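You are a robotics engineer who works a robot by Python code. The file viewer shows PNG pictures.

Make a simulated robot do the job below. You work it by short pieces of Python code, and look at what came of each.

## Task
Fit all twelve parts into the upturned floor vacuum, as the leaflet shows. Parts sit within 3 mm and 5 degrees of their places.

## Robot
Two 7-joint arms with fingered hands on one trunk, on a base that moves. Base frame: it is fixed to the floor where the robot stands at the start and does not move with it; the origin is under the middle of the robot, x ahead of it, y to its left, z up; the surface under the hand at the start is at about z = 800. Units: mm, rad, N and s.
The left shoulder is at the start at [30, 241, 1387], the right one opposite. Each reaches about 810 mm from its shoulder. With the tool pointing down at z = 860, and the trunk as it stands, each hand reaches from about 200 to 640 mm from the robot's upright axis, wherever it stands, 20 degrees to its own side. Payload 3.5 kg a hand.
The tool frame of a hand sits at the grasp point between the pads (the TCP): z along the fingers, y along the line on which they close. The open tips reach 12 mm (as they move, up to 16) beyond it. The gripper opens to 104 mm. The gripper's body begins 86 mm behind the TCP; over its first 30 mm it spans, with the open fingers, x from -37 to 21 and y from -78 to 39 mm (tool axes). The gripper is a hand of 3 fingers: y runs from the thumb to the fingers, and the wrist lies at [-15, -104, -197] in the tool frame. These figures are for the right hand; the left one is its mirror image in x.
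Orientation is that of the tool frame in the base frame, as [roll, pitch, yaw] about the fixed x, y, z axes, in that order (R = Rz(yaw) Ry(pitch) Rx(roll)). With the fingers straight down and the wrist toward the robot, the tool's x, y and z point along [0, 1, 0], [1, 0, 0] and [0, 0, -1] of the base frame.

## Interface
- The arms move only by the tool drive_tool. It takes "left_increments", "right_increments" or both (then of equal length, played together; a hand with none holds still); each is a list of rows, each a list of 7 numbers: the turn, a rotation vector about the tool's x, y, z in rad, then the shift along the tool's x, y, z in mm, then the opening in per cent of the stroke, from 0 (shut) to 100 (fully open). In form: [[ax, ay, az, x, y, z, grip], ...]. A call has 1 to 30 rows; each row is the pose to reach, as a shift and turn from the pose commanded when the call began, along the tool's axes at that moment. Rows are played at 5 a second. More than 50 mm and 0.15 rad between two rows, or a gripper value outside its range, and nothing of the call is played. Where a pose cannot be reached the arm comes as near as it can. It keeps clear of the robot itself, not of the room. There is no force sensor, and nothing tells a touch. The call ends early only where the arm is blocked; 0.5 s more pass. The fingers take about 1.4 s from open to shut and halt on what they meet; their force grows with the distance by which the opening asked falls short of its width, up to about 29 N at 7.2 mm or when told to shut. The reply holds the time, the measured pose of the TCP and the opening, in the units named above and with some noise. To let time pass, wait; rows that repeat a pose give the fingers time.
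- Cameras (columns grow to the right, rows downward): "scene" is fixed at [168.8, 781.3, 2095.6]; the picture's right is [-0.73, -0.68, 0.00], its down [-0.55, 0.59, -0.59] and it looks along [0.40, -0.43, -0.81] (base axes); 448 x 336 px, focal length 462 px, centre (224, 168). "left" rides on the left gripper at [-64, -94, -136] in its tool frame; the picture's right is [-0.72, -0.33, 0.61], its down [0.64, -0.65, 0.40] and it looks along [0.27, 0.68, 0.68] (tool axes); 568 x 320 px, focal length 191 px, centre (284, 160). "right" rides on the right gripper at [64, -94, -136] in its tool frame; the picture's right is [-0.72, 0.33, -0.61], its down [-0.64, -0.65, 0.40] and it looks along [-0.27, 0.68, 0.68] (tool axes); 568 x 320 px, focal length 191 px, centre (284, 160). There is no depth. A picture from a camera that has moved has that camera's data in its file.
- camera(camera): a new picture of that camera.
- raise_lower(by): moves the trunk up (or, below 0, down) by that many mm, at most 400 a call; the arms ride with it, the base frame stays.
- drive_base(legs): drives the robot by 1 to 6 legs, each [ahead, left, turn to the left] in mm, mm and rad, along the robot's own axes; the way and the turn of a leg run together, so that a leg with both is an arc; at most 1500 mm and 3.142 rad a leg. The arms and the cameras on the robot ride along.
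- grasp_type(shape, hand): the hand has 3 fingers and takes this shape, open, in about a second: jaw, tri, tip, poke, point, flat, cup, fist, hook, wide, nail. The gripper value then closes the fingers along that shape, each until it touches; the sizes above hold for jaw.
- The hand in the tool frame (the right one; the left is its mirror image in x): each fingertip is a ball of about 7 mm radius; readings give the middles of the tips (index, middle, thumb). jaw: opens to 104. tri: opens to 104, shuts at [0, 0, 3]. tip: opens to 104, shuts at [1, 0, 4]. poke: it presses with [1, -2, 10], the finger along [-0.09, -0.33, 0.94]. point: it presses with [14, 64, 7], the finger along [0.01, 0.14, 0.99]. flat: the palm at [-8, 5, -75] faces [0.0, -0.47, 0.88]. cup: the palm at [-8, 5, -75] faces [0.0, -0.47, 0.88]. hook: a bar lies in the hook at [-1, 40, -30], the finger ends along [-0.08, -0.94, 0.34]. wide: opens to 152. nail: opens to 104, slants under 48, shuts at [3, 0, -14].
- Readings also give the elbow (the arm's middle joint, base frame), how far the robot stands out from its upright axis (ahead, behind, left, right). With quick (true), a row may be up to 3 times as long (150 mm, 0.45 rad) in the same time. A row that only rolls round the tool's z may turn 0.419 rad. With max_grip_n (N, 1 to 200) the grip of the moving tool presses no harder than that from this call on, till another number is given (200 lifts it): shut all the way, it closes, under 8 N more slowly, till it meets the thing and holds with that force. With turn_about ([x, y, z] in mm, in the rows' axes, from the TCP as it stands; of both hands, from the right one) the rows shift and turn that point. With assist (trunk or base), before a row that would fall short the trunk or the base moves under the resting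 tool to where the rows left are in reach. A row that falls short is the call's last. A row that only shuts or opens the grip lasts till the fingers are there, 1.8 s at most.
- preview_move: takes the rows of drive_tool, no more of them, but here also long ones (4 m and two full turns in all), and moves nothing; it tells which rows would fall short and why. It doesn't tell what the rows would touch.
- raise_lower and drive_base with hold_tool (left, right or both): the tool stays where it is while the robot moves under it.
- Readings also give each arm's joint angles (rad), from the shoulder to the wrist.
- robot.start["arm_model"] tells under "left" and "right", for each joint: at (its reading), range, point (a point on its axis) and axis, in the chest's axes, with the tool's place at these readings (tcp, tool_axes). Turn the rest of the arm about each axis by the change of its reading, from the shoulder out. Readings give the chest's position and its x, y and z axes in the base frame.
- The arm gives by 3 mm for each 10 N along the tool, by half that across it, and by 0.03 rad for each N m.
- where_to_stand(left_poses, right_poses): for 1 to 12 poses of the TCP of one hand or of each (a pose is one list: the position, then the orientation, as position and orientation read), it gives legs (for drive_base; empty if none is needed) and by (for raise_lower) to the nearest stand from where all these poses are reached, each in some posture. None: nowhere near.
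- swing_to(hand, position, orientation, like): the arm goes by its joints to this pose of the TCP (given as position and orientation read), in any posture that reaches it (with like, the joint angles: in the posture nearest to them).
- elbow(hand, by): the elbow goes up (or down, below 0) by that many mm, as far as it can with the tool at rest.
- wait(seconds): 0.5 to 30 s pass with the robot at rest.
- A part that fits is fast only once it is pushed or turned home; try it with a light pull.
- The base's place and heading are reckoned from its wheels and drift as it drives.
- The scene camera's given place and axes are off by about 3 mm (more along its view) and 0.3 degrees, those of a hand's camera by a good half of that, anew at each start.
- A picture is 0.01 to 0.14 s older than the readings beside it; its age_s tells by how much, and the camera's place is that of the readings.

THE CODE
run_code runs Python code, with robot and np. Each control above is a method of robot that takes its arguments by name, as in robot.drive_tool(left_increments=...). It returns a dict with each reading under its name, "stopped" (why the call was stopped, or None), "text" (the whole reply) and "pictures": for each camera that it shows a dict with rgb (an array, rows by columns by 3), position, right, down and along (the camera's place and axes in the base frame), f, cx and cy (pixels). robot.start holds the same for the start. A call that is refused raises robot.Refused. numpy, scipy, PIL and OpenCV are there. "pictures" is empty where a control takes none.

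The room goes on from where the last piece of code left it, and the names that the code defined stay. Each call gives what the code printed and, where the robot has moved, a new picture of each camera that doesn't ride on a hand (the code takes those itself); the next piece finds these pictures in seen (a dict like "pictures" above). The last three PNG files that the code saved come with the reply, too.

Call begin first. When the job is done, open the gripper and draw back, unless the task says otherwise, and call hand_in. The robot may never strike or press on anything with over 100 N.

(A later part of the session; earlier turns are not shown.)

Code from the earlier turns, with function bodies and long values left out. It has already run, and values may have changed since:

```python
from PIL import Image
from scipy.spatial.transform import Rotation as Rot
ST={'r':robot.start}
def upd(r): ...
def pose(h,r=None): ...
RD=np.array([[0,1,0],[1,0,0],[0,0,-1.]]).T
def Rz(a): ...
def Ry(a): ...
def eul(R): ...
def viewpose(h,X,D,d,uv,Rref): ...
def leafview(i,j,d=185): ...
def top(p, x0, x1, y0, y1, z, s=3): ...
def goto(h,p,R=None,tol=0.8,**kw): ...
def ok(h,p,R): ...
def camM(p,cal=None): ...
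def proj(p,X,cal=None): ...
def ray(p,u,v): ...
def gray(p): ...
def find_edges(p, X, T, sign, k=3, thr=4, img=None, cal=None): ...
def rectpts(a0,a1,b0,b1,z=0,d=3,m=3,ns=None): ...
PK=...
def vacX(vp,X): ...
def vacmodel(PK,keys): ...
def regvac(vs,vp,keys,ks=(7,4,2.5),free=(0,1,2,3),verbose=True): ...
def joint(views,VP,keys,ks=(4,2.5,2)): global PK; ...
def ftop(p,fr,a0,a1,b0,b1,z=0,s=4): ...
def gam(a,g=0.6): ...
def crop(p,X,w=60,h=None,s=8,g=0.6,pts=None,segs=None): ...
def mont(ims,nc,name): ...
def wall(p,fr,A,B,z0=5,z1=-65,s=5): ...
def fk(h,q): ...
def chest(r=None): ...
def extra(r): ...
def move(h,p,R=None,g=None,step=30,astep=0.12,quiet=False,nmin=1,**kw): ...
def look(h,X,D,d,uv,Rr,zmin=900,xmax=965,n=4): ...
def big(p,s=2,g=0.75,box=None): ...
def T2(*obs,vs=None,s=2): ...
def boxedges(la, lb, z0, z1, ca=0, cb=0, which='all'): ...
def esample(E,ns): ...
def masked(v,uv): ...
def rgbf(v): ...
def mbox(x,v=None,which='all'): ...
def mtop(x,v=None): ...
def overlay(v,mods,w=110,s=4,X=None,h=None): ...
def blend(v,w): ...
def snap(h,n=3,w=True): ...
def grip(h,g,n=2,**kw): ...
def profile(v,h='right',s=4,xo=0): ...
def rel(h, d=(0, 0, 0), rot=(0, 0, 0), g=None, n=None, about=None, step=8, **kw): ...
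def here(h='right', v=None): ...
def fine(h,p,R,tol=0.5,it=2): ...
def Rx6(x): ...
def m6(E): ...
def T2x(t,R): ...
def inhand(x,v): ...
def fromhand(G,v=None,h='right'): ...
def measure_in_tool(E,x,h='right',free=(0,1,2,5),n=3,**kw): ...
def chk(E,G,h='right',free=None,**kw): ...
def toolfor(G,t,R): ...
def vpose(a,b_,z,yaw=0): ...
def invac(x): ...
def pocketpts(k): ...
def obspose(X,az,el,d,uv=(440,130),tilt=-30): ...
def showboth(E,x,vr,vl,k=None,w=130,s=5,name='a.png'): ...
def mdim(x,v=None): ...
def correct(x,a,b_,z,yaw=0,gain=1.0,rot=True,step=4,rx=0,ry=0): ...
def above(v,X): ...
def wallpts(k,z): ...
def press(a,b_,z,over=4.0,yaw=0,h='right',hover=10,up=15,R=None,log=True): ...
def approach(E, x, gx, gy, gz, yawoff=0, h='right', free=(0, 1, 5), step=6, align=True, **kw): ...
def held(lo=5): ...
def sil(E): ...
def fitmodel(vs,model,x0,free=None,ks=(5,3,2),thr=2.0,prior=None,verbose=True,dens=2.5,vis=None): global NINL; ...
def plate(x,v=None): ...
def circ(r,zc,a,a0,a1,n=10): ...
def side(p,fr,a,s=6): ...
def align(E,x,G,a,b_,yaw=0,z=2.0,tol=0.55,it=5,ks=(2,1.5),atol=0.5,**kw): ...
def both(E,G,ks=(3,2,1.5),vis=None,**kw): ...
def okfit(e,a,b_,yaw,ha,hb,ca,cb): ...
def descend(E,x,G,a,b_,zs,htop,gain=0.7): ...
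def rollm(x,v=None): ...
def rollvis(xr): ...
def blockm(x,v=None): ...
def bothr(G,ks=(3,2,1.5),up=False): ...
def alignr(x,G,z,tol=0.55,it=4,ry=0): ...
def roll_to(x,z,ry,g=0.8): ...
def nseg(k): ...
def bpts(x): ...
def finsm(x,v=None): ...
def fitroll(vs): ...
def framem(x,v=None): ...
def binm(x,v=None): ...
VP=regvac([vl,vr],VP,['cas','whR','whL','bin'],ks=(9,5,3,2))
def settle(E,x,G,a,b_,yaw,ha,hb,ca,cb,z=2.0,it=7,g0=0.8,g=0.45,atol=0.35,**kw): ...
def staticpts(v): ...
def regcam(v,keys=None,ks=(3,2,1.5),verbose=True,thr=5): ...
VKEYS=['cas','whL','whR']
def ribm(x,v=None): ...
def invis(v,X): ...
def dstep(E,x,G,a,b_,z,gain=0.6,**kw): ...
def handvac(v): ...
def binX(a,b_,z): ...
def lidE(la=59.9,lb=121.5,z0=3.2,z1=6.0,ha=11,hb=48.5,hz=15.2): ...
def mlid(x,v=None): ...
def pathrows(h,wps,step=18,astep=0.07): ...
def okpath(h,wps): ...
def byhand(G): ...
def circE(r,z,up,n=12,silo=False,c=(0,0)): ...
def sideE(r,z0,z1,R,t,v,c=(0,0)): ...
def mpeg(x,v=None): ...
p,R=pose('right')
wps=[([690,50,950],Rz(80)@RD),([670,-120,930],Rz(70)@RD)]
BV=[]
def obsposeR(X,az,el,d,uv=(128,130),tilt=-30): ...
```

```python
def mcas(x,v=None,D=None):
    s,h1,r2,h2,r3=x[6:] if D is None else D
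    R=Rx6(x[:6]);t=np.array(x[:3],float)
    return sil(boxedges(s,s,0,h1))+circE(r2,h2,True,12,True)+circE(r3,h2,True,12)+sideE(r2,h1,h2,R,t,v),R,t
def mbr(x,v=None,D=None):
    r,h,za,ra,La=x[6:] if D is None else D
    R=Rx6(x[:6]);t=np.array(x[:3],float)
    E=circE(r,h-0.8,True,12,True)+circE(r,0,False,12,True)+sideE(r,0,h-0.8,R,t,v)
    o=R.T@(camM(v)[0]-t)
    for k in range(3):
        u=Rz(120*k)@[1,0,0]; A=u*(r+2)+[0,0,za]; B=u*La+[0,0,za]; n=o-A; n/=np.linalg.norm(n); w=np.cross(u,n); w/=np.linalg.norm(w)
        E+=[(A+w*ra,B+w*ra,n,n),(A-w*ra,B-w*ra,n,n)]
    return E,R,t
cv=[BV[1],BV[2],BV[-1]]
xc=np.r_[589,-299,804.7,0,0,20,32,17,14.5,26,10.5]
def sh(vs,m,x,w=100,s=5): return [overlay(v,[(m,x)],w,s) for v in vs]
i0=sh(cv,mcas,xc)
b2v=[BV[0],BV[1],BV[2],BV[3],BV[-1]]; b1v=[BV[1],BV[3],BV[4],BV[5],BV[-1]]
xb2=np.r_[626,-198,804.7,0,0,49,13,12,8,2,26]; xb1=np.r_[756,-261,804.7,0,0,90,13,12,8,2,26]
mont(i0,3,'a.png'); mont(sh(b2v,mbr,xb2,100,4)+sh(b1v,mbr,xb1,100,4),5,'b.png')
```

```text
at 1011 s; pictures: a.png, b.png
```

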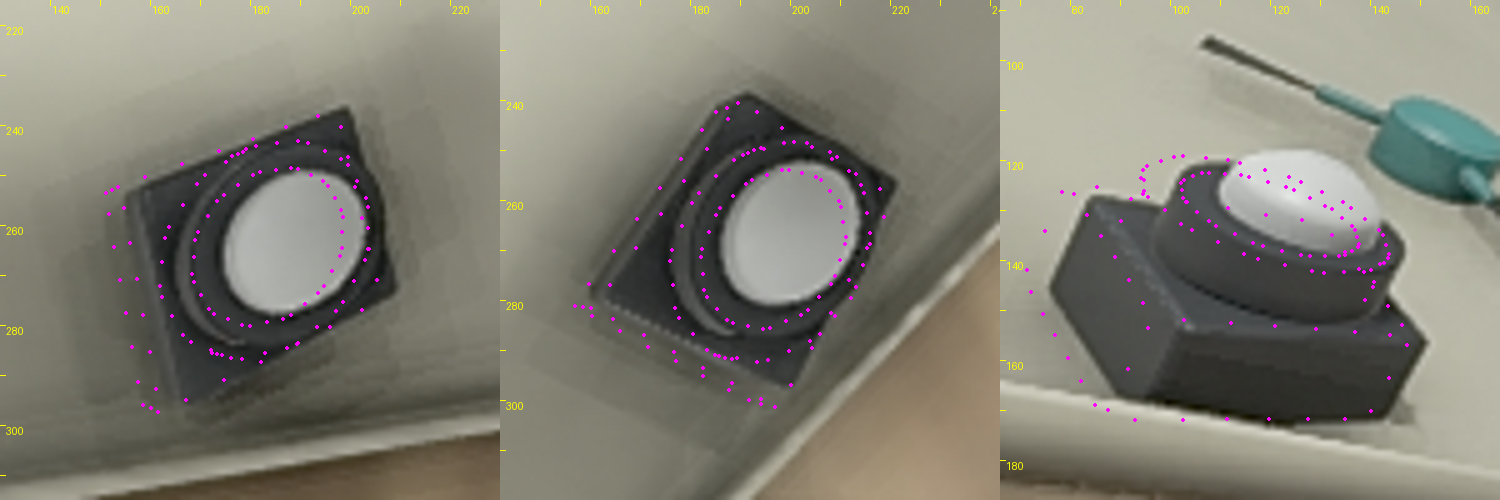

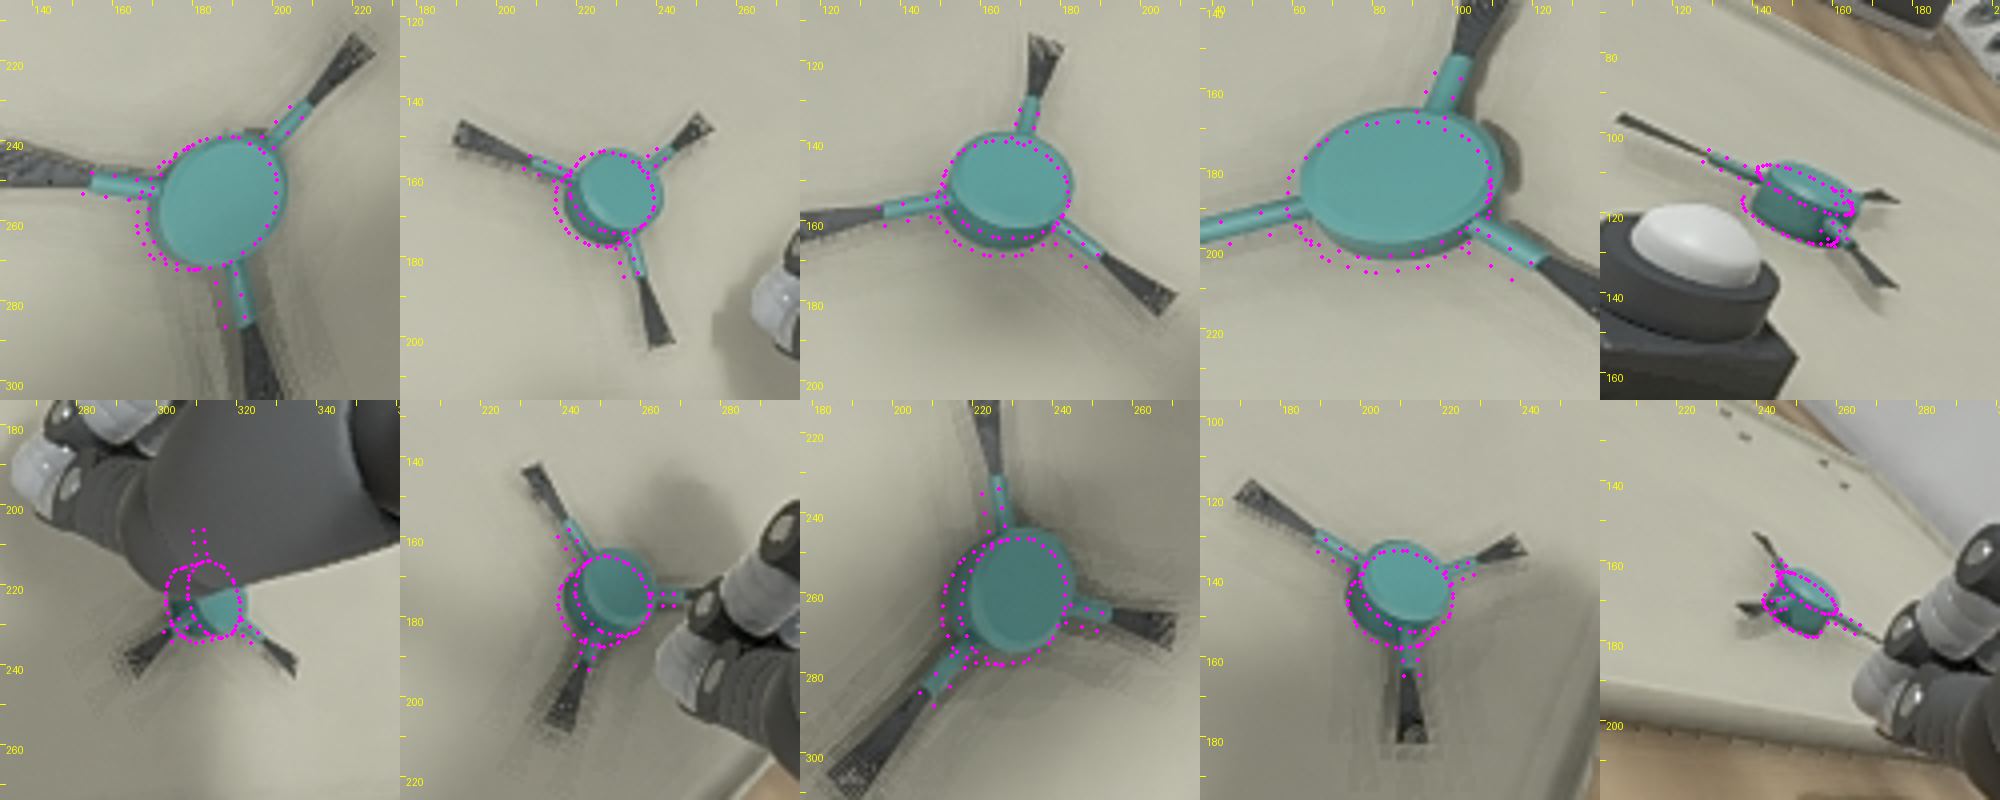

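```python
xc0=xc.copy(); xc0[0]+=2.8; xc0[1]+=0.8; xc0[9]=25; xc0[7]=16
xc=fitmodel(cv,mcas,xc0,free=[0,1,5],ks=(4,3))
xc=fitmodel(cv,mcas,xc,free=[0,1,2,5,6,7,8,9,10],ks=(3,2,1.5))
xb2[0]+=1.5; xb2[1]+=1.2; xb1[0]+=1.5; xb1[1]+=1.2
xb2=fitmodel(b2v,mbr,xb2,free=[0,1,5],ks=(3,2)); xb2=fitmodel(b2v,mbr,xb2,free=[0,1,2,5,6,7,8,9],ks=(2,1.5))
xb1=fitmodel(b1v,mbr,xb1,free=[0,1,5],ks=(3,2)); xb1=fitmodel(b1v,mbr,xb1,free=[0,1,2,5,6,7,8,9],ks=(2,1.5))
mont(sh(cv,mcas,xc,90,6),3,'a.png'); mont(sh(b2v,mbr,xb2,66,6)+sh(b1v,mbr,xb1,66,6),5,'b.png')
Image.fromarray(gam(top(BV[1],520,800,-360,-130,805,4).clip(0,255),0.7).astype(np.uint8)).save('c.png')
```

```text
[591.9, -298.51, 804.7, 0.0, 0.0, 21.32, 32.0, 16.0, 14.5, 25.0, 10.5] n 317 inl 136 mad 0.6 sd [0.06, 0.07, 0.33]
[591.84, -298.53, 803.99, 0.0, 0.0, 21.45, 31.86, 16.82, 13.79, 27.76, 9.97] n 313 inl 203 mad 0.3 sd [0.06, 0.06, 0.17, 0.32, 0.1, 0.25, 0.09, 0.2, 0.09]
[628.28, -196.85, 804.7, 0.0, 0.0, 50.0, 13.0, 12.0, 8.0, 2.0, 26.0] n 319 inl 171 mad 0.46 sd [0.07, 0.08, 0.23]
[628.18, -196.91, 803.78, 0.0, 0.0, 49.9, 12.85, 15.29, 9.18, 2.04, 26.0] n 325 inl 224 mad 0.28 sd [0.08, 0.1, 0.2, 0.2, 0.08, 0.35, 0.3, 0.07]
[758.54, -259.4, 804.7, 0.0, 0.0, 88.11, 13.0, 12.0, 8.0, 2.0, 26.0] n 275 inl 144 mad 0.47 sd [0.15, 0.1, 0.36]
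[758.04, -259.37, 803.6, 0.0, 0.0, 88.4, 12.78, 15.27, 9.48, 2.03, 26.0] n 283 inl 187 mad 0.28 sd [0.16, 0.09, 0.27, 0.33, 0.11, 0.4, 0.35, 0.1]
at 1011 s; pictures: a.png, b.png, c.png
```

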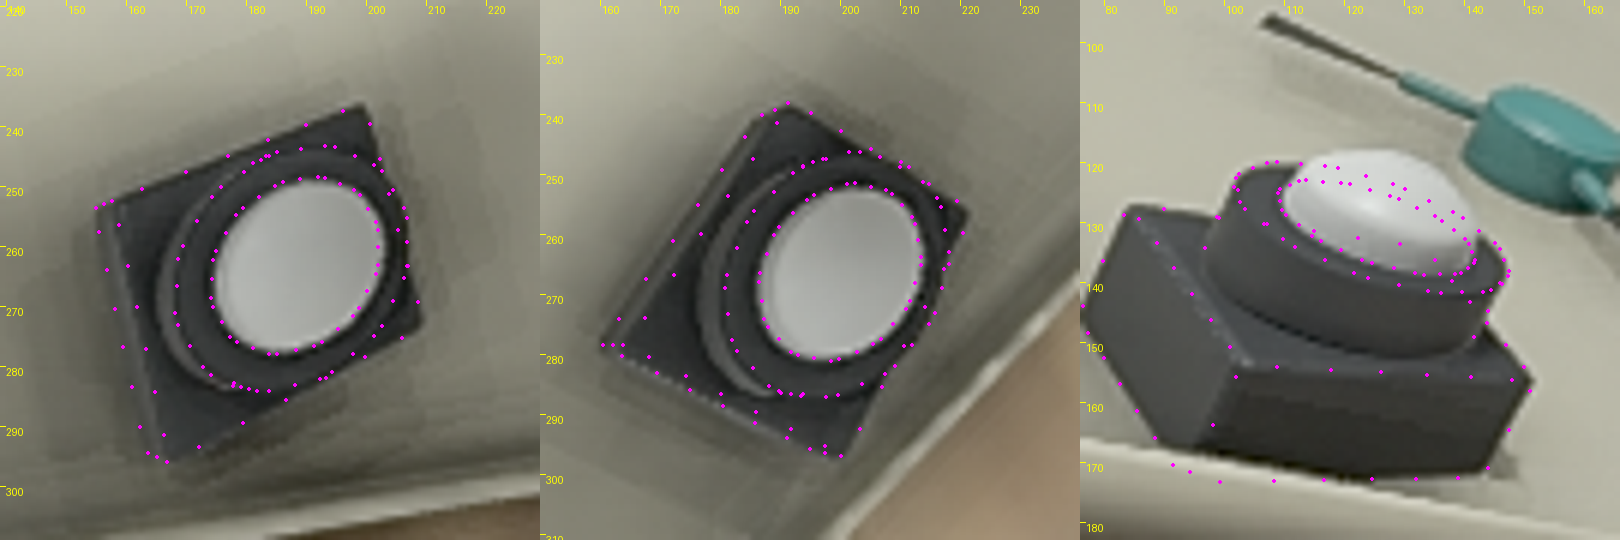

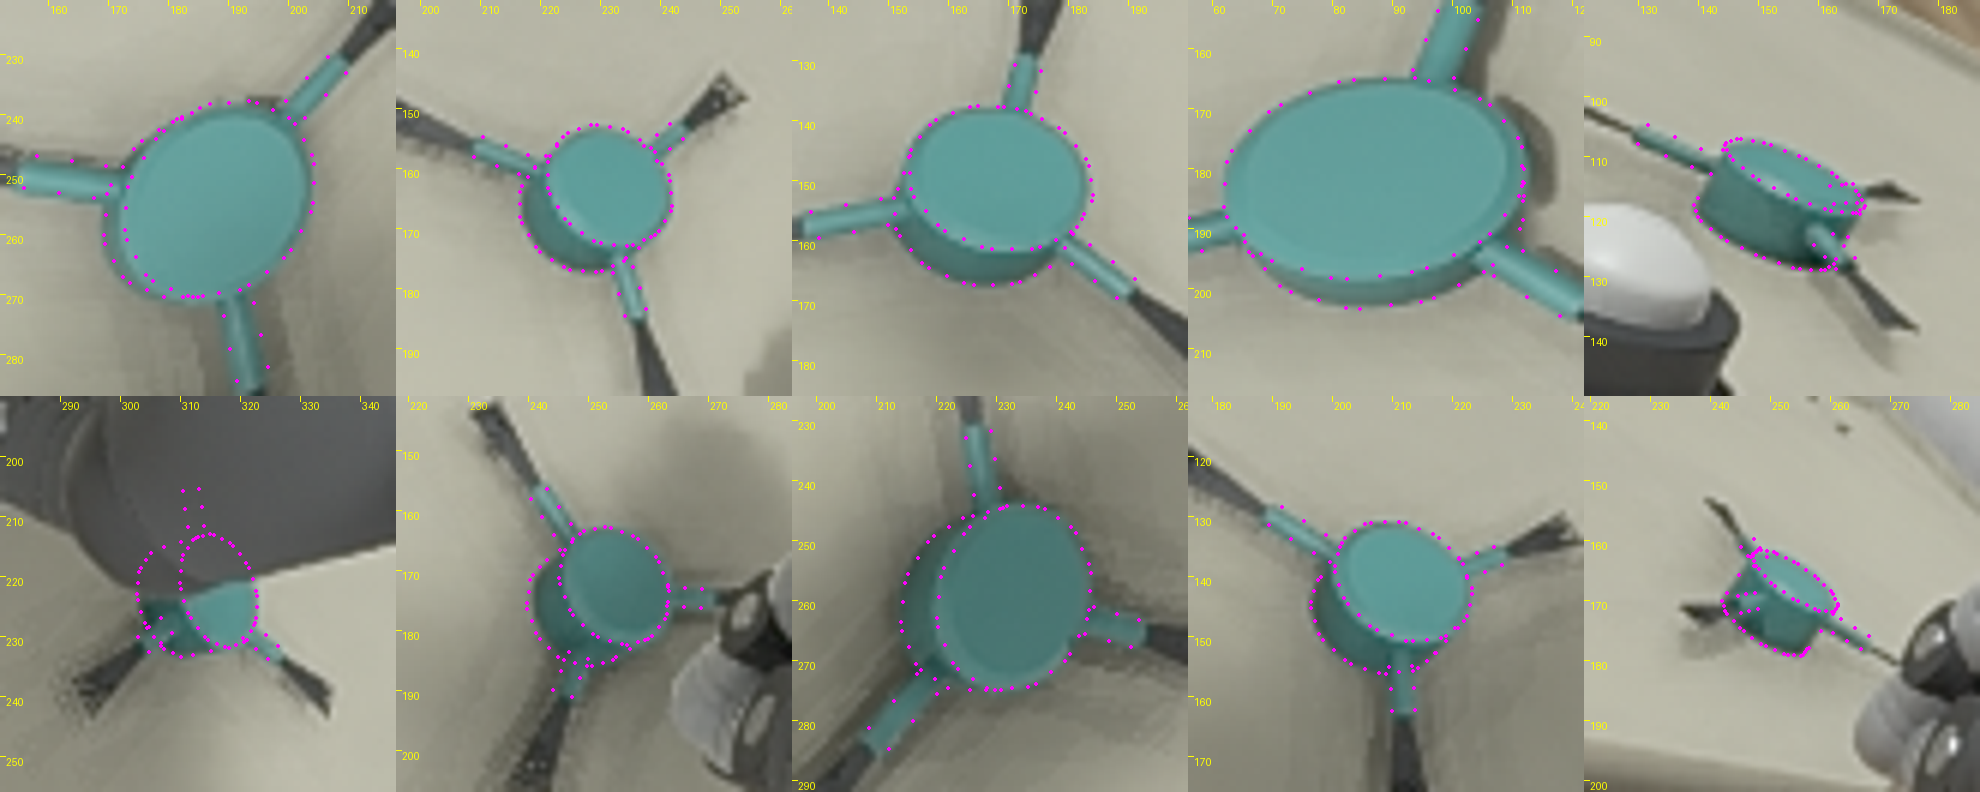

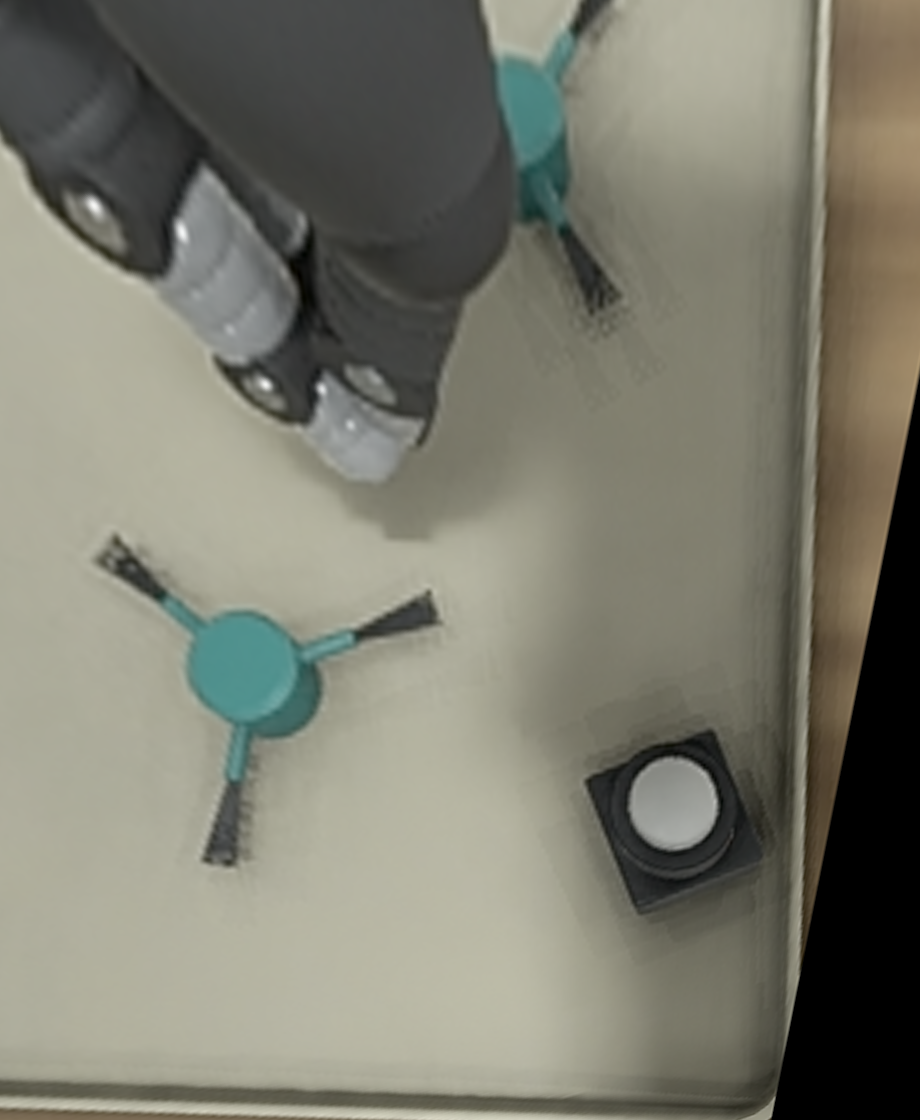

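```python
DC=[31.6,16.7,13.7,27.3,9.8]; DB=[12.7,14.8,9.0,2.0,26]
move('right',[690,-330,900],Rz(70)@RD,quiet=True)
move('right',[600,-298,890],Rz(21.5)@RD)
for s_,g_ in (('tri',38),('tri',24),('tip',36),('tip',22),('jaw',24),('jaw',38)):
    if ST['r']['right_shape']!=s_: upd(robot.grasp_type(shape=s_,hand='right'))
    grip('right',g_,n=6); print(s_,g_,ST['r']['right_opening'],ST['r']['right_fingertips'])
print(PK['cas'])
```

```text
right at [ 597.4 -296.5  891.6] err [-2.6  1.5  1.6] ang [-0.3  0.1  0.3] open 0.0 elb [250.7, -309.1, 984.9] q [2.16, 2.55, -1.44, 2.09, 1.74, -1.37, -0.4]
tri 38 39.0 [[8.0, 27.6, 4.4], [-9.4, 25.9, 3.6], [-0.5, -26.8, 2.6]]
tri 24 25.9 [[8.5, 20.0, 3.5], [-8.6, 20.0, 3.7], [-0.4, -19.3, 2.8]]
tip 36 38.6 [[-0.1, 25.0, 4.4], [-9.6, -3.3, -46.8], [0.0, -26.5, 3.4]]
tip 22 22.7 [[0.2, 17.8, 3.6], [-9.6, -3.3, -46.8], [0.6, -18.5, 3.5]]
jaw 24 22.8 [[6.0, 18.6, 3.9], [-10.0, 20.2, 3.8], [-0.1, -20.6, 2.3]]
jaw 38 36.7 [[6.5, 26.5, 3.8], [-11.0, 26.3, 3.7], [-0.1, -27.2, 2.7]]
[np.float64(103.35216859567588), np.float64(136.50930905384905), np.float64(-16.84414920504157), np.float64(16.8882502113526)]
at 1032 s; pictures: scene
```

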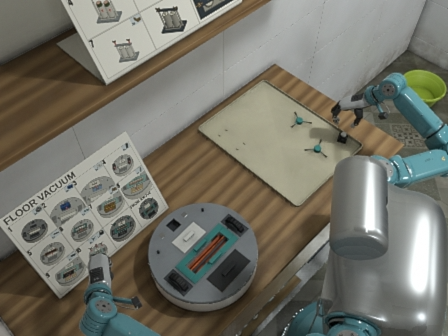

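```python
def m6(E):
    if callable(E): return E
    return lambda x,v=None:(E,Rx6(x),np.array(x[:3],float))
Eca=lambda x,v=None: mcas(x,v,DC); Ebr=lambda x,v=None: mbr(x,v,DB)
def show2(E,x,vs,w=100,s=7,name='a.png',plain=False):
    ims=[overlay(v,[(m6(E),x)],w,s) for v in vs]
    if plain:
        for v in vs:
            Q=np.vstack([[e[0],e[1]] for e in m6(E)(x,v)[0]]).mean(0); ims.append(crop(v,x[:3]+Rx6(x)@Q,w,s=s))
    mont(ims,max(2,len(vs)),name)
upd(robot.grasp_type(shape='tri',hand='right')); grip('right',36,n=6)
x=np.r_[591.8,-298.5,804.2,0,0,21.45]
move('right',[591,-298.8,862],Rz(21.45)@RD,quiet=True)
x=approach(Eca,x,0,1,42,dens=1.5,ks=(4,3,2))
x,G,v=measure_in_tool(Eca,x,free=(0,1,2,5),dens=1.5); print(G[0]); show2(Eca,x,[v],110,7,plain=True)
```

```text
was [ 3.05 -2.01 60.11] x [ 591.34 -297.94  804.2     0.      0.     21.04]
!! ['right hand out of reach, approached as far as the arm can: row 1 (row 1: joint 1, 2, 6 at its end (1 is at the shoulder); short by 7.0 mm and 0.0 rad)'] None
[589.03, -297.69, 809.02, 0.0, 0.0, 21.34] n 128 inl 90 mad 0.2 sd [0.58, 0.13, 1.18, 0.63]
[ 4.13 -4.03 55.36]
at 1038 s; pictures: scene, a.png
```

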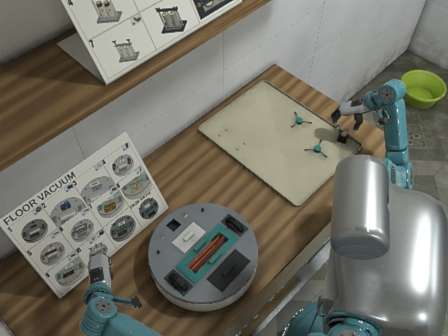

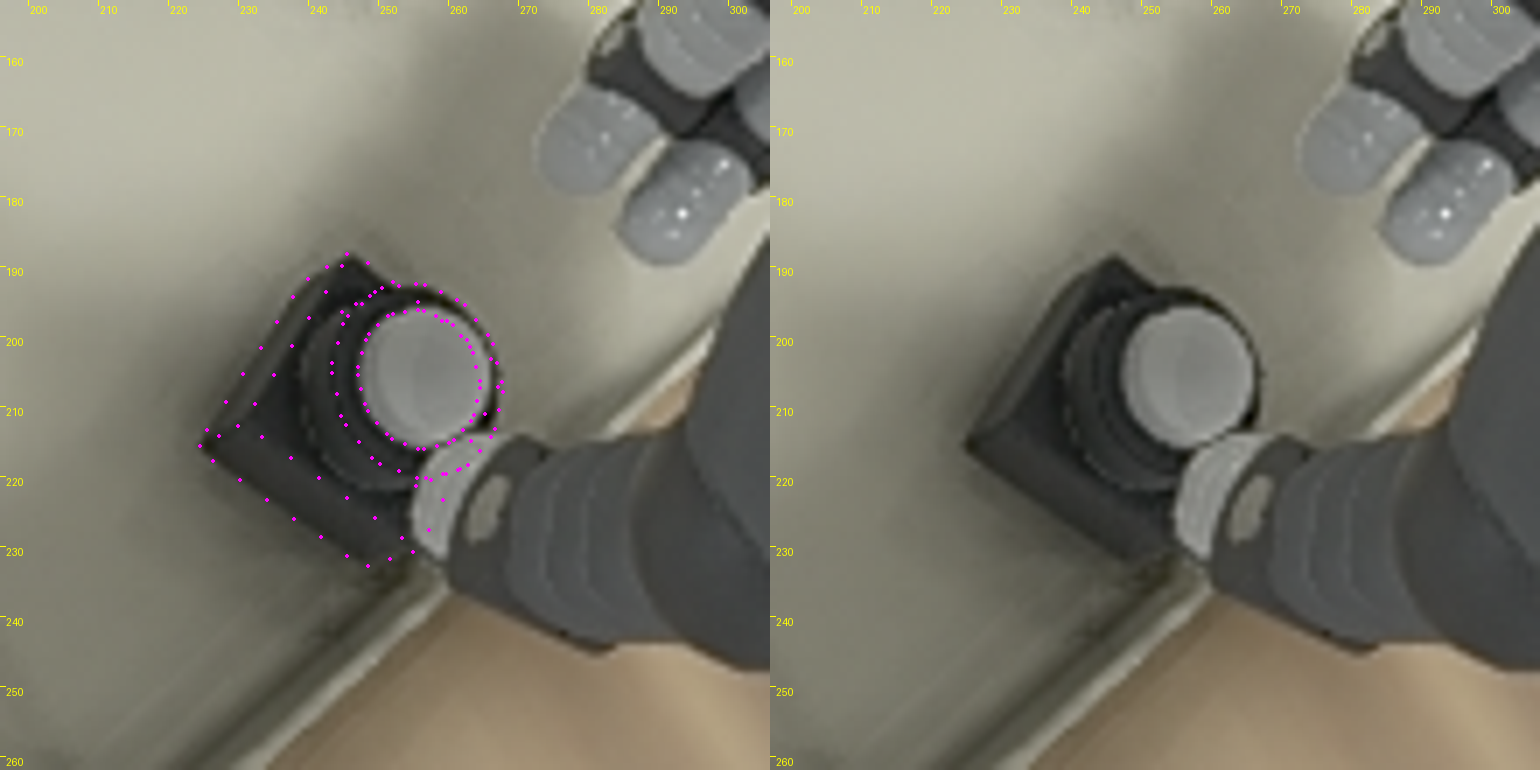

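```python
print(ST['r']['right_joint angles'],ST['r']['right_elbow'],[j['range'] for j in robot.start['arm_model']['right']['joints']] if 'joints' in robot.start['arm_model']['right'] else robot.start['arm_model']['right'])
move('right',[600,-296,890],Rz(21.45)@RD)
for yaw in (21.45,66.45,111.45,-23.5):
    print(yaw,okpath('right',[([591,-298,890],Rz(yaw)@RD),([591,-298,828],Rz(yaw)@RD)]))
print(robot.where_to_stand(right_poses=[[591,-298,830]+list(eul(Rz(21.45)@RD))])['text'])
```

```text
[2.95, 2.559, -1.52, 2.08, 1.326, -2.002, -0.49] [352.5, -256.7, 846.4] {'at': [0.39305, 0.60912, -0.24819, 1.95128, 0.48503, -1.48877, 0.41225], 'range': [[-1.15192, 2.96706], [-0.40143, 2.56563], [-2.56563, 2.56563], [0.03491, 2.51327], [-2.86234, 2.86234], [-2.00713, 2.00713], [-3.00197, 3.00197]], 'point': [[20.0, -173.5, 0.0], [20.0, -240.5, 0.0], [48.4, -292.3, -68.6], [142.0, -407.3, -221.6], [228.7, -384.8, -194.2], [373.4, -309.2, -98.5], [407.7, -309.2, -141.4]], 'axis': [[0.0, -1.0, 0.0], [-0.9237, 0.0, -0.383], [0.3141, -0.5721, -0.7577], [0.0145, -0.7951, 0.6063], [0.7647, 0.3995, 0.5056], [0.3132, -0.9161, 0.2502], [0.6239, -0.0001, -0.7815]], 'slides': [False, False, False, False, False, False, False], 'tcp': [483.3, -294.1, -292.7], 'tool_axes': [[-0.0001, 1.0, -0.0003], [0.9996, 0.0001, 0.028], [0.028, -0.0003, -0.9996]]}
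right at [ 600.1 -295.6  890.3] err [0.1 0.4 0.3] ang [-0.2  0.1  0.3] open 39.2 elb [349.3, -275.0, 870.2] q [2.86, 2.49, -1.49, 2.09, 1.41, -1.96, -0.4]
right hand would fall short: row 2, 3 (row 2: joint 1, 2, 6 at its end (1 is at the shoulder); short by 11.0 mm and 0.0 rad; another posture of the arm reaches the last pose; with assist the robot looks for a place from which the rows are in reach)
right fingertips at the last pose, as now bent (base frame): [[612.0, -280.0, 824.0], [618.0, -297.0, 824.0], [566.0, -308.0, 824.0]]
21.45 False
66.45 True
111.45 True
right hand would fall short: row 4, 5, 6 (row 4: joint 1, 2, 6 at its end (1 is at the shoulder); short by 4.0 mm and 0.209 rad; another posture of the arm reaches the last pose; with assist the robot looks for a place from which the rows are in reach)
right fingertips at the last pose, as now bent (base frame): [[618.0, -300.0, 824.0], [611.0, -317.0, 823.0], [566.0, -287.0, 824.0]]
-23.5 False
legs: []
by: 0.0
at 1039 s; pictures: scene
```

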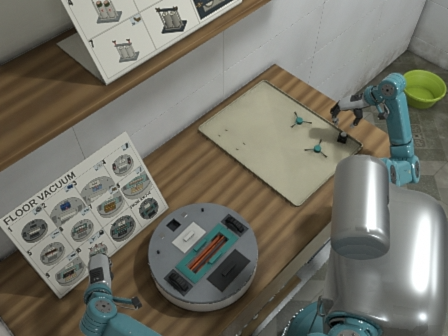

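```python
move('right',[620,-280,895],Rz(45)@RD)
r=upd(robot.elbow(hand='right',by=200)); print(r['right_elbow'],r['right_joint angles'],extra(r),r['stopped'])
for yaw in (21.45,66.45,111.45):
    print(yaw,okpath('right',[([591,-298,890],Rz(yaw)@RD),([591,-298,828],Rz(yaw)@RD)]))
```

```text
right at [ 620.7 -280.2  894. ] err [ 0.7 -0.2 -1. ] ang [ 0.4 -0.3 -0.1] open 39.2 elb [338.6, -310.0, 925.2] q [2.59, 2.38, -1.56, 1.93, 1.7, -1.78, -0.68]
[282.3, -323.6, 1119.6] [1.566, 2.438, -1.44, 1.932, 2.299, -1.044, -1.014] [] None
right hand would fall short: row 4, 5 (row 4: joint 1, 2, 6 at its end (1 is at the shoulder); short by 8.0 mm and 0.0 rad; another posture of the arm reaches the last pose; with assist the robot looks for a place from which the rows are in reach)
right fingertips at the last pose, as now bent (base frame): [[613.0, -282.0, 824.0], [620.0, -299.0, 824.0], [567.0, -309.0, 825.0]]
21.45 False
66.45 True
111.45 True
at 1042 s; pictures: scene
```

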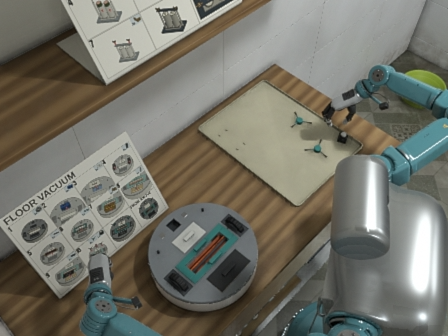

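```python
ims=[]
for z in (808,812,816):
    ims.append(np.hstack([gam(top(v,560,680,-350,-300,z,4).clip(0,255),0.7) for v in (BV[1],BV[2],BV[-1])]+[np.zeros((480,30,3))]))
mont(ims,3,'a.png')
```

```text
at 1042 s; pictures: a.png
```

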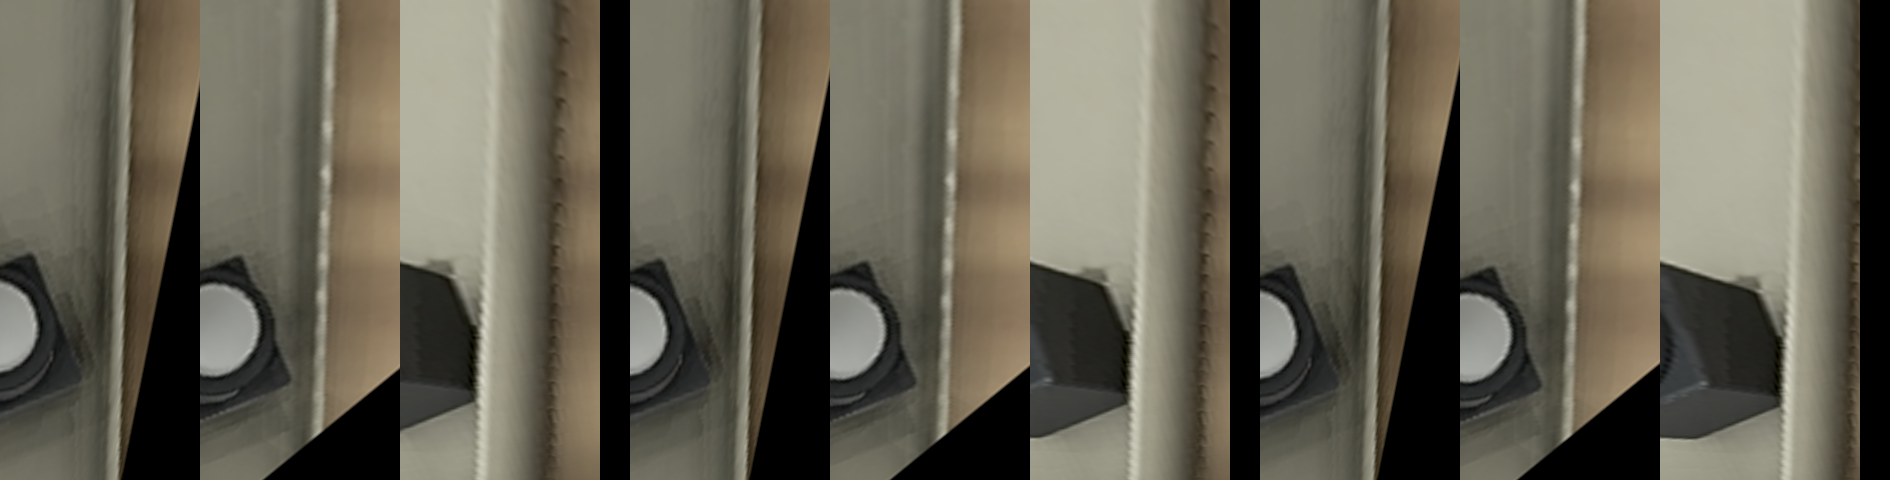

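```python
x=np.r_[591.8,-298.5,804.2,0,0,21.45]
r=move('right',[591,-298,890],Rz(111.45)@RD); assert not r['ex']
r=move('right',[591,-299,862],Rz(111.45)@RD); assert not r['ex']
x=approach(Eca,x,0,1,46,yawoff=90,dens=1.5,ks=(4,3,2))
x=approach(Eca,x,0,1,34,yawoff=90,dens=1.5,ks=(3,2))
x,G,v=measure_in_tool(Eca,x,free=(0,1,5),dens=1.5); print(G[0],ST['r']['right_elbow']); show2(Eca,x,[v],110,7,plain=True)
```

```text
right at [ 591.8 -300.4  889.8] err [ 0.8 -2.4 -0.2] ang [-0.  -0.1 -0.3] open 39.2 elb [369.1, -341.4, 1090.0] q [1.63, 2.12, -1.41, 1.58, 2.27, -1.82, -1.96]
right at [ 592.3 -298.1  862.4] err [1.3 0.9 0.4] ang [0.1 0.1 0.3] open 39.2 elb [367.9, -340.6, 1087.7] q [1.64, 2.12, -1.5, 1.59, 2.26, -1.75, -2.0]
 was [ 0.75  1.03 57.83] x [ 592.58 -297.97  804.2     0.      0.     21.51]
 was [-0.45  1.54 46.35] x [ 592.19 -297.6   804.2     0.      0.     21.65]
[591.93, -298.28, 804.2, 0.0, 0.0, 21.82] n 59 inl 46 mad 0.06 sd [0.11, 0.18, 0.72]
[-1.11  0.9  35.07] [373.0, -342.4, 1082.4]
at 1048 s; pictures: scene, a.png
```

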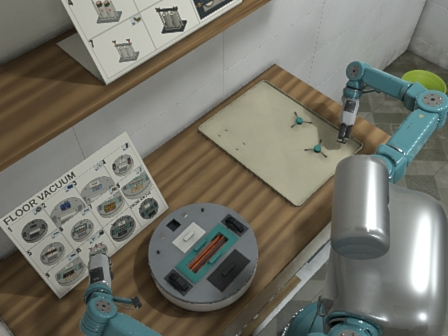

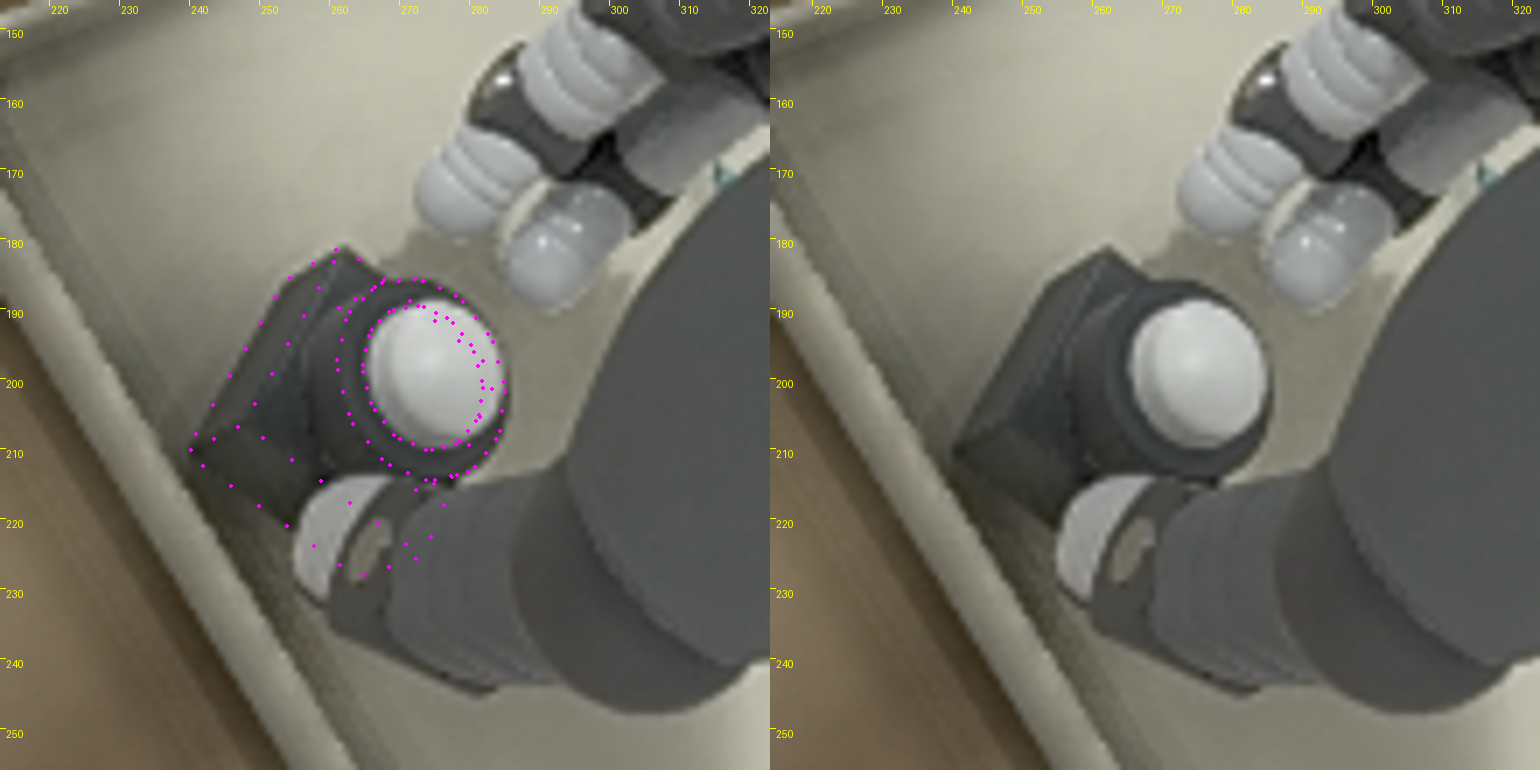

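```python
x=approach(Eca,x,-0.3,0.8,26.6,yawoff=90,dens=1.5,ks=(2,1.5),align=False,step=3)
x,G,v=measure_in_tool(Eca,x,free=(0,1,5),dens=1.5); print(G[0]); ims=[overlay(v,[(Eca,x)],90,6)]
grip('right',17,n=5,max_grip_n=10); held(20); print(ST['r']['right_fingertips'])
x,G,v=measure_in_tool(Eca,x,free=(0,1,5),dens=1.5); print(G[0]); ims+=[overlay(v,[(Eca,x)],90,6)]
rel('right',(0,0,8),step=3); held(20)
for i in range(2):
    upd(robot.wait(seconds=1.5)); G,x,v=chk(Eca,G,dens=1.5); ims+=[overlay(v,[(Eca,x)],90,6)]
mont(ims,2,'a.png')
```

```text
was [-1.16  0.9  35.07] x [ 591.96 -298.26  804.2     0.      0.     21.78]
[591.89, -297.46, 804.2, 0.0, 0.0, 21.24] n 52 inl 39 mad 0.04 sd [0.12, 0.28, 0.76]
[-0.45  1.87 26.25]
opening 25.9 [8.1, 18.8, 4.6] [-0.6, -21.6, 3.1]
[[8.1, 18.8, 4.6], [-8.1, 19.3, 4.1], [-0.6, -21.6, 3.1]]
[593.14, -299.15, 804.2, 0.0, 0.0, 22.52] n 52 inl 36 mad 0.06 sd [0.11, 0.23, 0.79]
[-0.76 -0.38 26.6 ]
opening 20.8 [8.6, 16.1, 3.9] [-0.2, -20.3, 2.2]
in hand [-2.67  0.88 30.75] d [-1.91  1.26  4.15] rot [ 2.03 -2.21  0.48] 20.9 [[8.6, 16.1, 3.9], [-9.2, 17.9, 3.9], [-0.2, -20.3, 2.2]]
in hand [-4.36  3.64 35.71] d [-1.7   2.76  4.96] rot [-1.87 -1.21 -0.96] 20.9 [[8.6, 16.1, 3.9], [-9.2, 17.9, 3.9], [-0.2, -20.3, 2.2]]
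at 1057 s; pictures: scene, a.png
```

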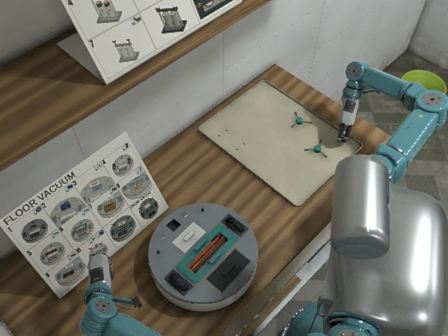

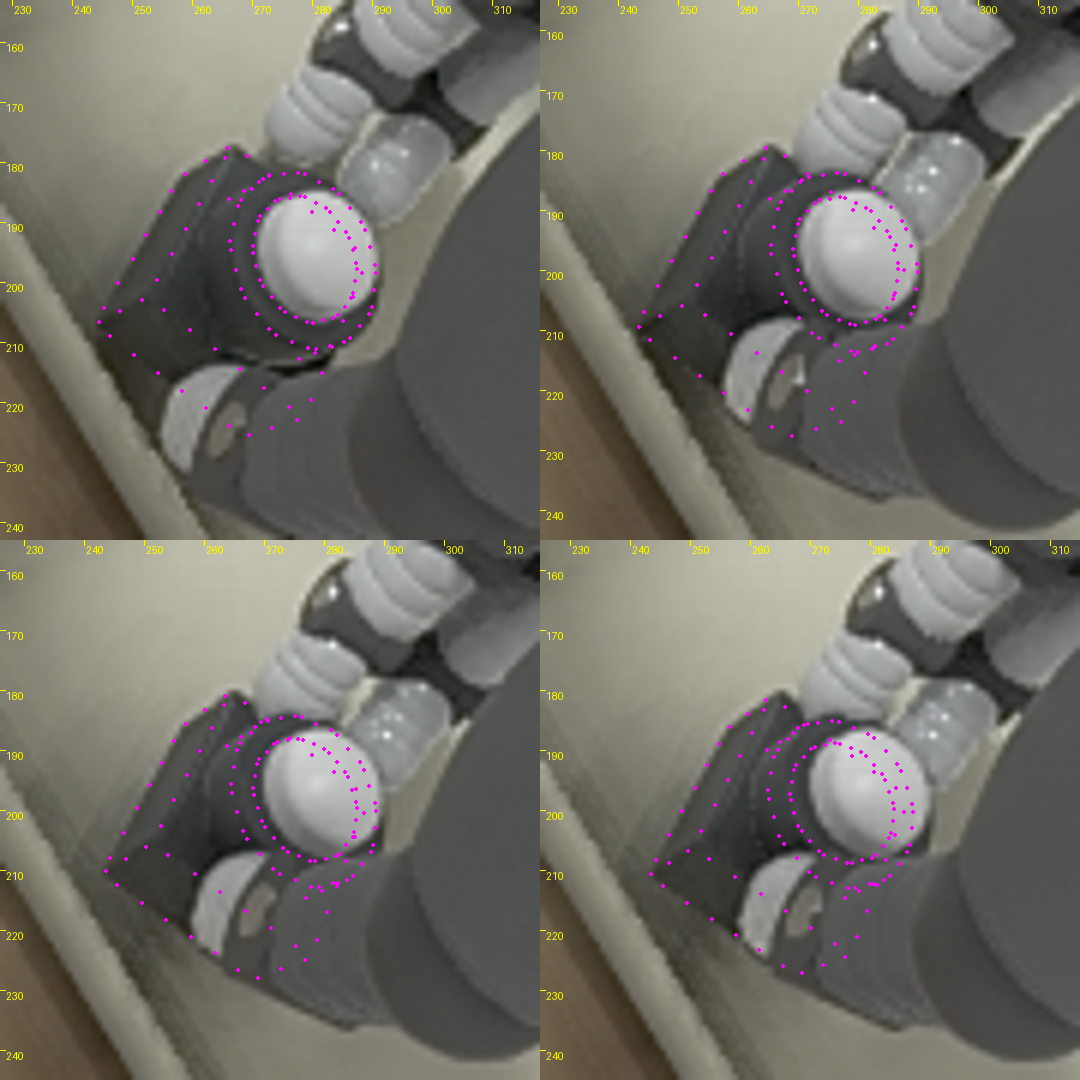

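```python
G=(np.array([-0.6,0,27.0]),Rot.from_euler('z',0).as_matrix()@(Rz(111.45)@RD).T@Rz(22))
p,R=pose('right'); move('right',[p[0]+10,p[1]+10,880],R,step=10,quiet=True); held(18)
for az,el,d,uv in ((108,33,245,(430,125)),(104,33,245,(430,125)),(100,33,240,(420,125))):
    q,Q=obspose(vacX(VP,[110,0,10]),az,el,d,uv); print(az,q)
    if ok('left',q,Q): move('left',q,Q); break
vl=snap('left'); print(regvac([vl],VP,VKEYS)); Image.fromarray(big(vl)).save('b.png')
wps=[([670,-120,935],Rz(95)@RD),([730,150,938],Rz(90)@RD),([744,330,935],Rz(90)@RD)]
print(okpath('right',wps))
v=snap('right',w=False); Image.fromarray(crop(v,pose('right')[0]-[0,0,12],90,s=7)).save('a.png')
```

```text
opening 20.9 [8.6, 16.1, 3.9] [-0.2, -20.3, 2.2]
108 [811.43 511.1  929.72]
left hand would fall short: row 2, 3 (row 2: the arm is stretched; short by 18.0 mm and 0.052 rad; the last pose is in reach with the trunk moved by -100.0 mm; with assist the robot looks for a place from which the rows are in reach)
left fingertips at the last pose, as now bent (base frame): [[810.0, 502.0, 928.0], [819.0, 514.0, 926.0], [813.0, 509.0, 930.0]]
104 [820.33 505.42 929.72]
left hand would fall short: row 2, 3, 4 (row 2: the arm is stretched; short by 13.0 mm and 0.035 rad; the last pose is in reach with the trunk moved by -150.0 mm; with assist the robot looks for a place from which the rows are in reach)
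left fingertips at the last pose, as now bent (base frame): [[819.0, 496.0, 928.0], [828.0, 508.0, 926.0], [822.0, 504.0, 930.0]]
100 [825.75 492.77 923.66]
left hand would fall short: row 2, 3, 4 (row 2: the arm is stretched; short by 25.0 mm and 0.087 rad; no clear posture reaches the last pose from here; it does with the base 100.0 mm ahead and 0.0 to the left and the trunk moved by -150.0; with assist the robot looks for a place from which the rows are in reach)
left fingertips at the last pose, as now bent (base frame): [[823.0, 484.0, 921.0], [834.0, 495.0, 920.0], [827.0, 491.0, 924.0]]
vac [625.28, 377.33, 873.24, 1.93] n 39 mad 0.04
[625.28 377.33 873.24   1.93]
True
at 1059 s; pictures: scene, b.png, a.png
```

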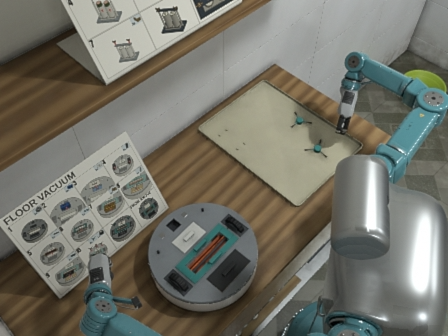

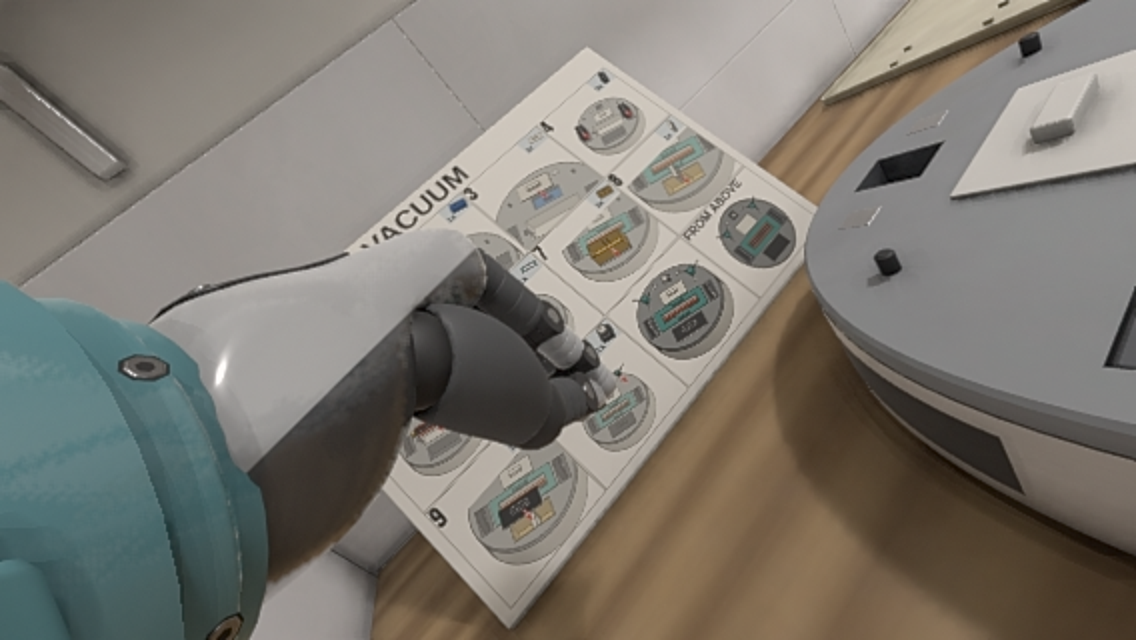

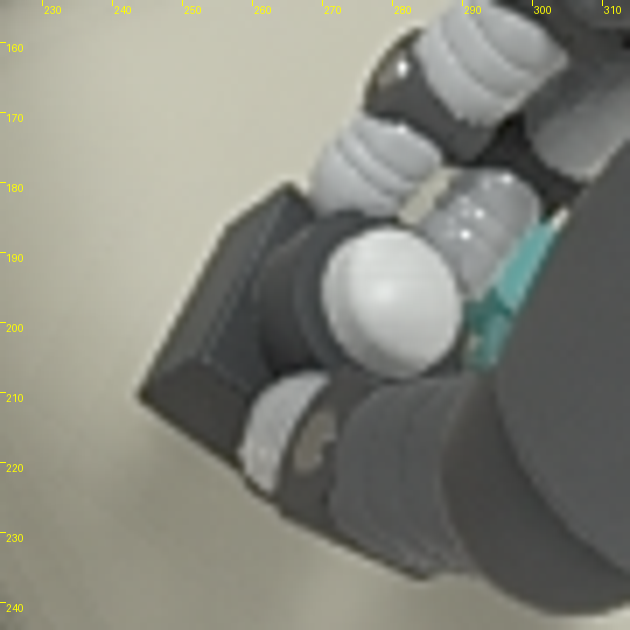

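```python
for az,el,d,uv in ((122,33,245,(440,130)),(128,33,245,(440,130)),(135,33,240,(440,130))):
    q,Q=obspose(vacX(VP,[115,0,10]),az,el,d,uv); print(az,q)
    if ok('left',q,Q): move('left',q,Q); break
vl=snap('left'); print(regvac([vl],VP,VKEYS)); Image.fromarray(big(vl)).save('b.png')
for q,Q in wps:
    r=move('right',q,Q,step=22,astep=0.08,quiet=True); held(18); assert not r['ex']
r=move('right',vacX(VP,[120,0,52]),Rz(91.5)@RD,step=12); held(18)
vr=regcam(snap('right')); vl=regcam(snap('left',w=False))
x=fromhand(G,vr); print(invac(x)); show2(Eca,x,[vr,vl],90,7,plain=True)
```

```text
122 [785.36 527.13 934.29]
left at [786.9 529.1 936.2] err [1.54 1.97 1.91] ang [-0.2 -0.   0.4] open 0.1 elb [374.2, 596.0, 1001.8] q [1.59, 0.37, -0.91, 0.88, 1.79, -0.96, -0.74]
vac [625.39, 378.15, 874.22, 1.92] n 32 mad 0.06
[625.39 378.15 874.22   1.92]
opening 20.9 [8.6, 16.1, 3.9] [-0.2, -20.3, 2.2]
opening 20.9 [8.6, 16.1, 3.9] [-0.2, -20.3, 2.2]
opening 20.9 [8.6, 16.1, 3.9] [-0.2, -20.3, 2.2]
right at [743.4 382.8 924. ] err [-1.16  1.55 -0.75] ang [ 0.2 -0.2 -0.2] open 20.9 elb [660.5, 26.4, 1048.2] q [1.78, 0.33, -1.23, 1.22, 1.58, -1.23, -0.29]
opening 20.9 [8.6, 16.1, 3.9] [-0.2, -20.3, 2.2]
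 reg right [-1.37 -0.83 -0.59 -0.61 -2.88  0.42] n 419 inl 280 mad 0.24
 reg left [ 0.75  0.5  -0.78  0.08  1.7   0.58] n 85 inl 71 mad 0.11
[118.47   0.02  24.16   0.05  -0.12  -0.37]
at 1070 s; pictures: scene, b.png, a.png
```

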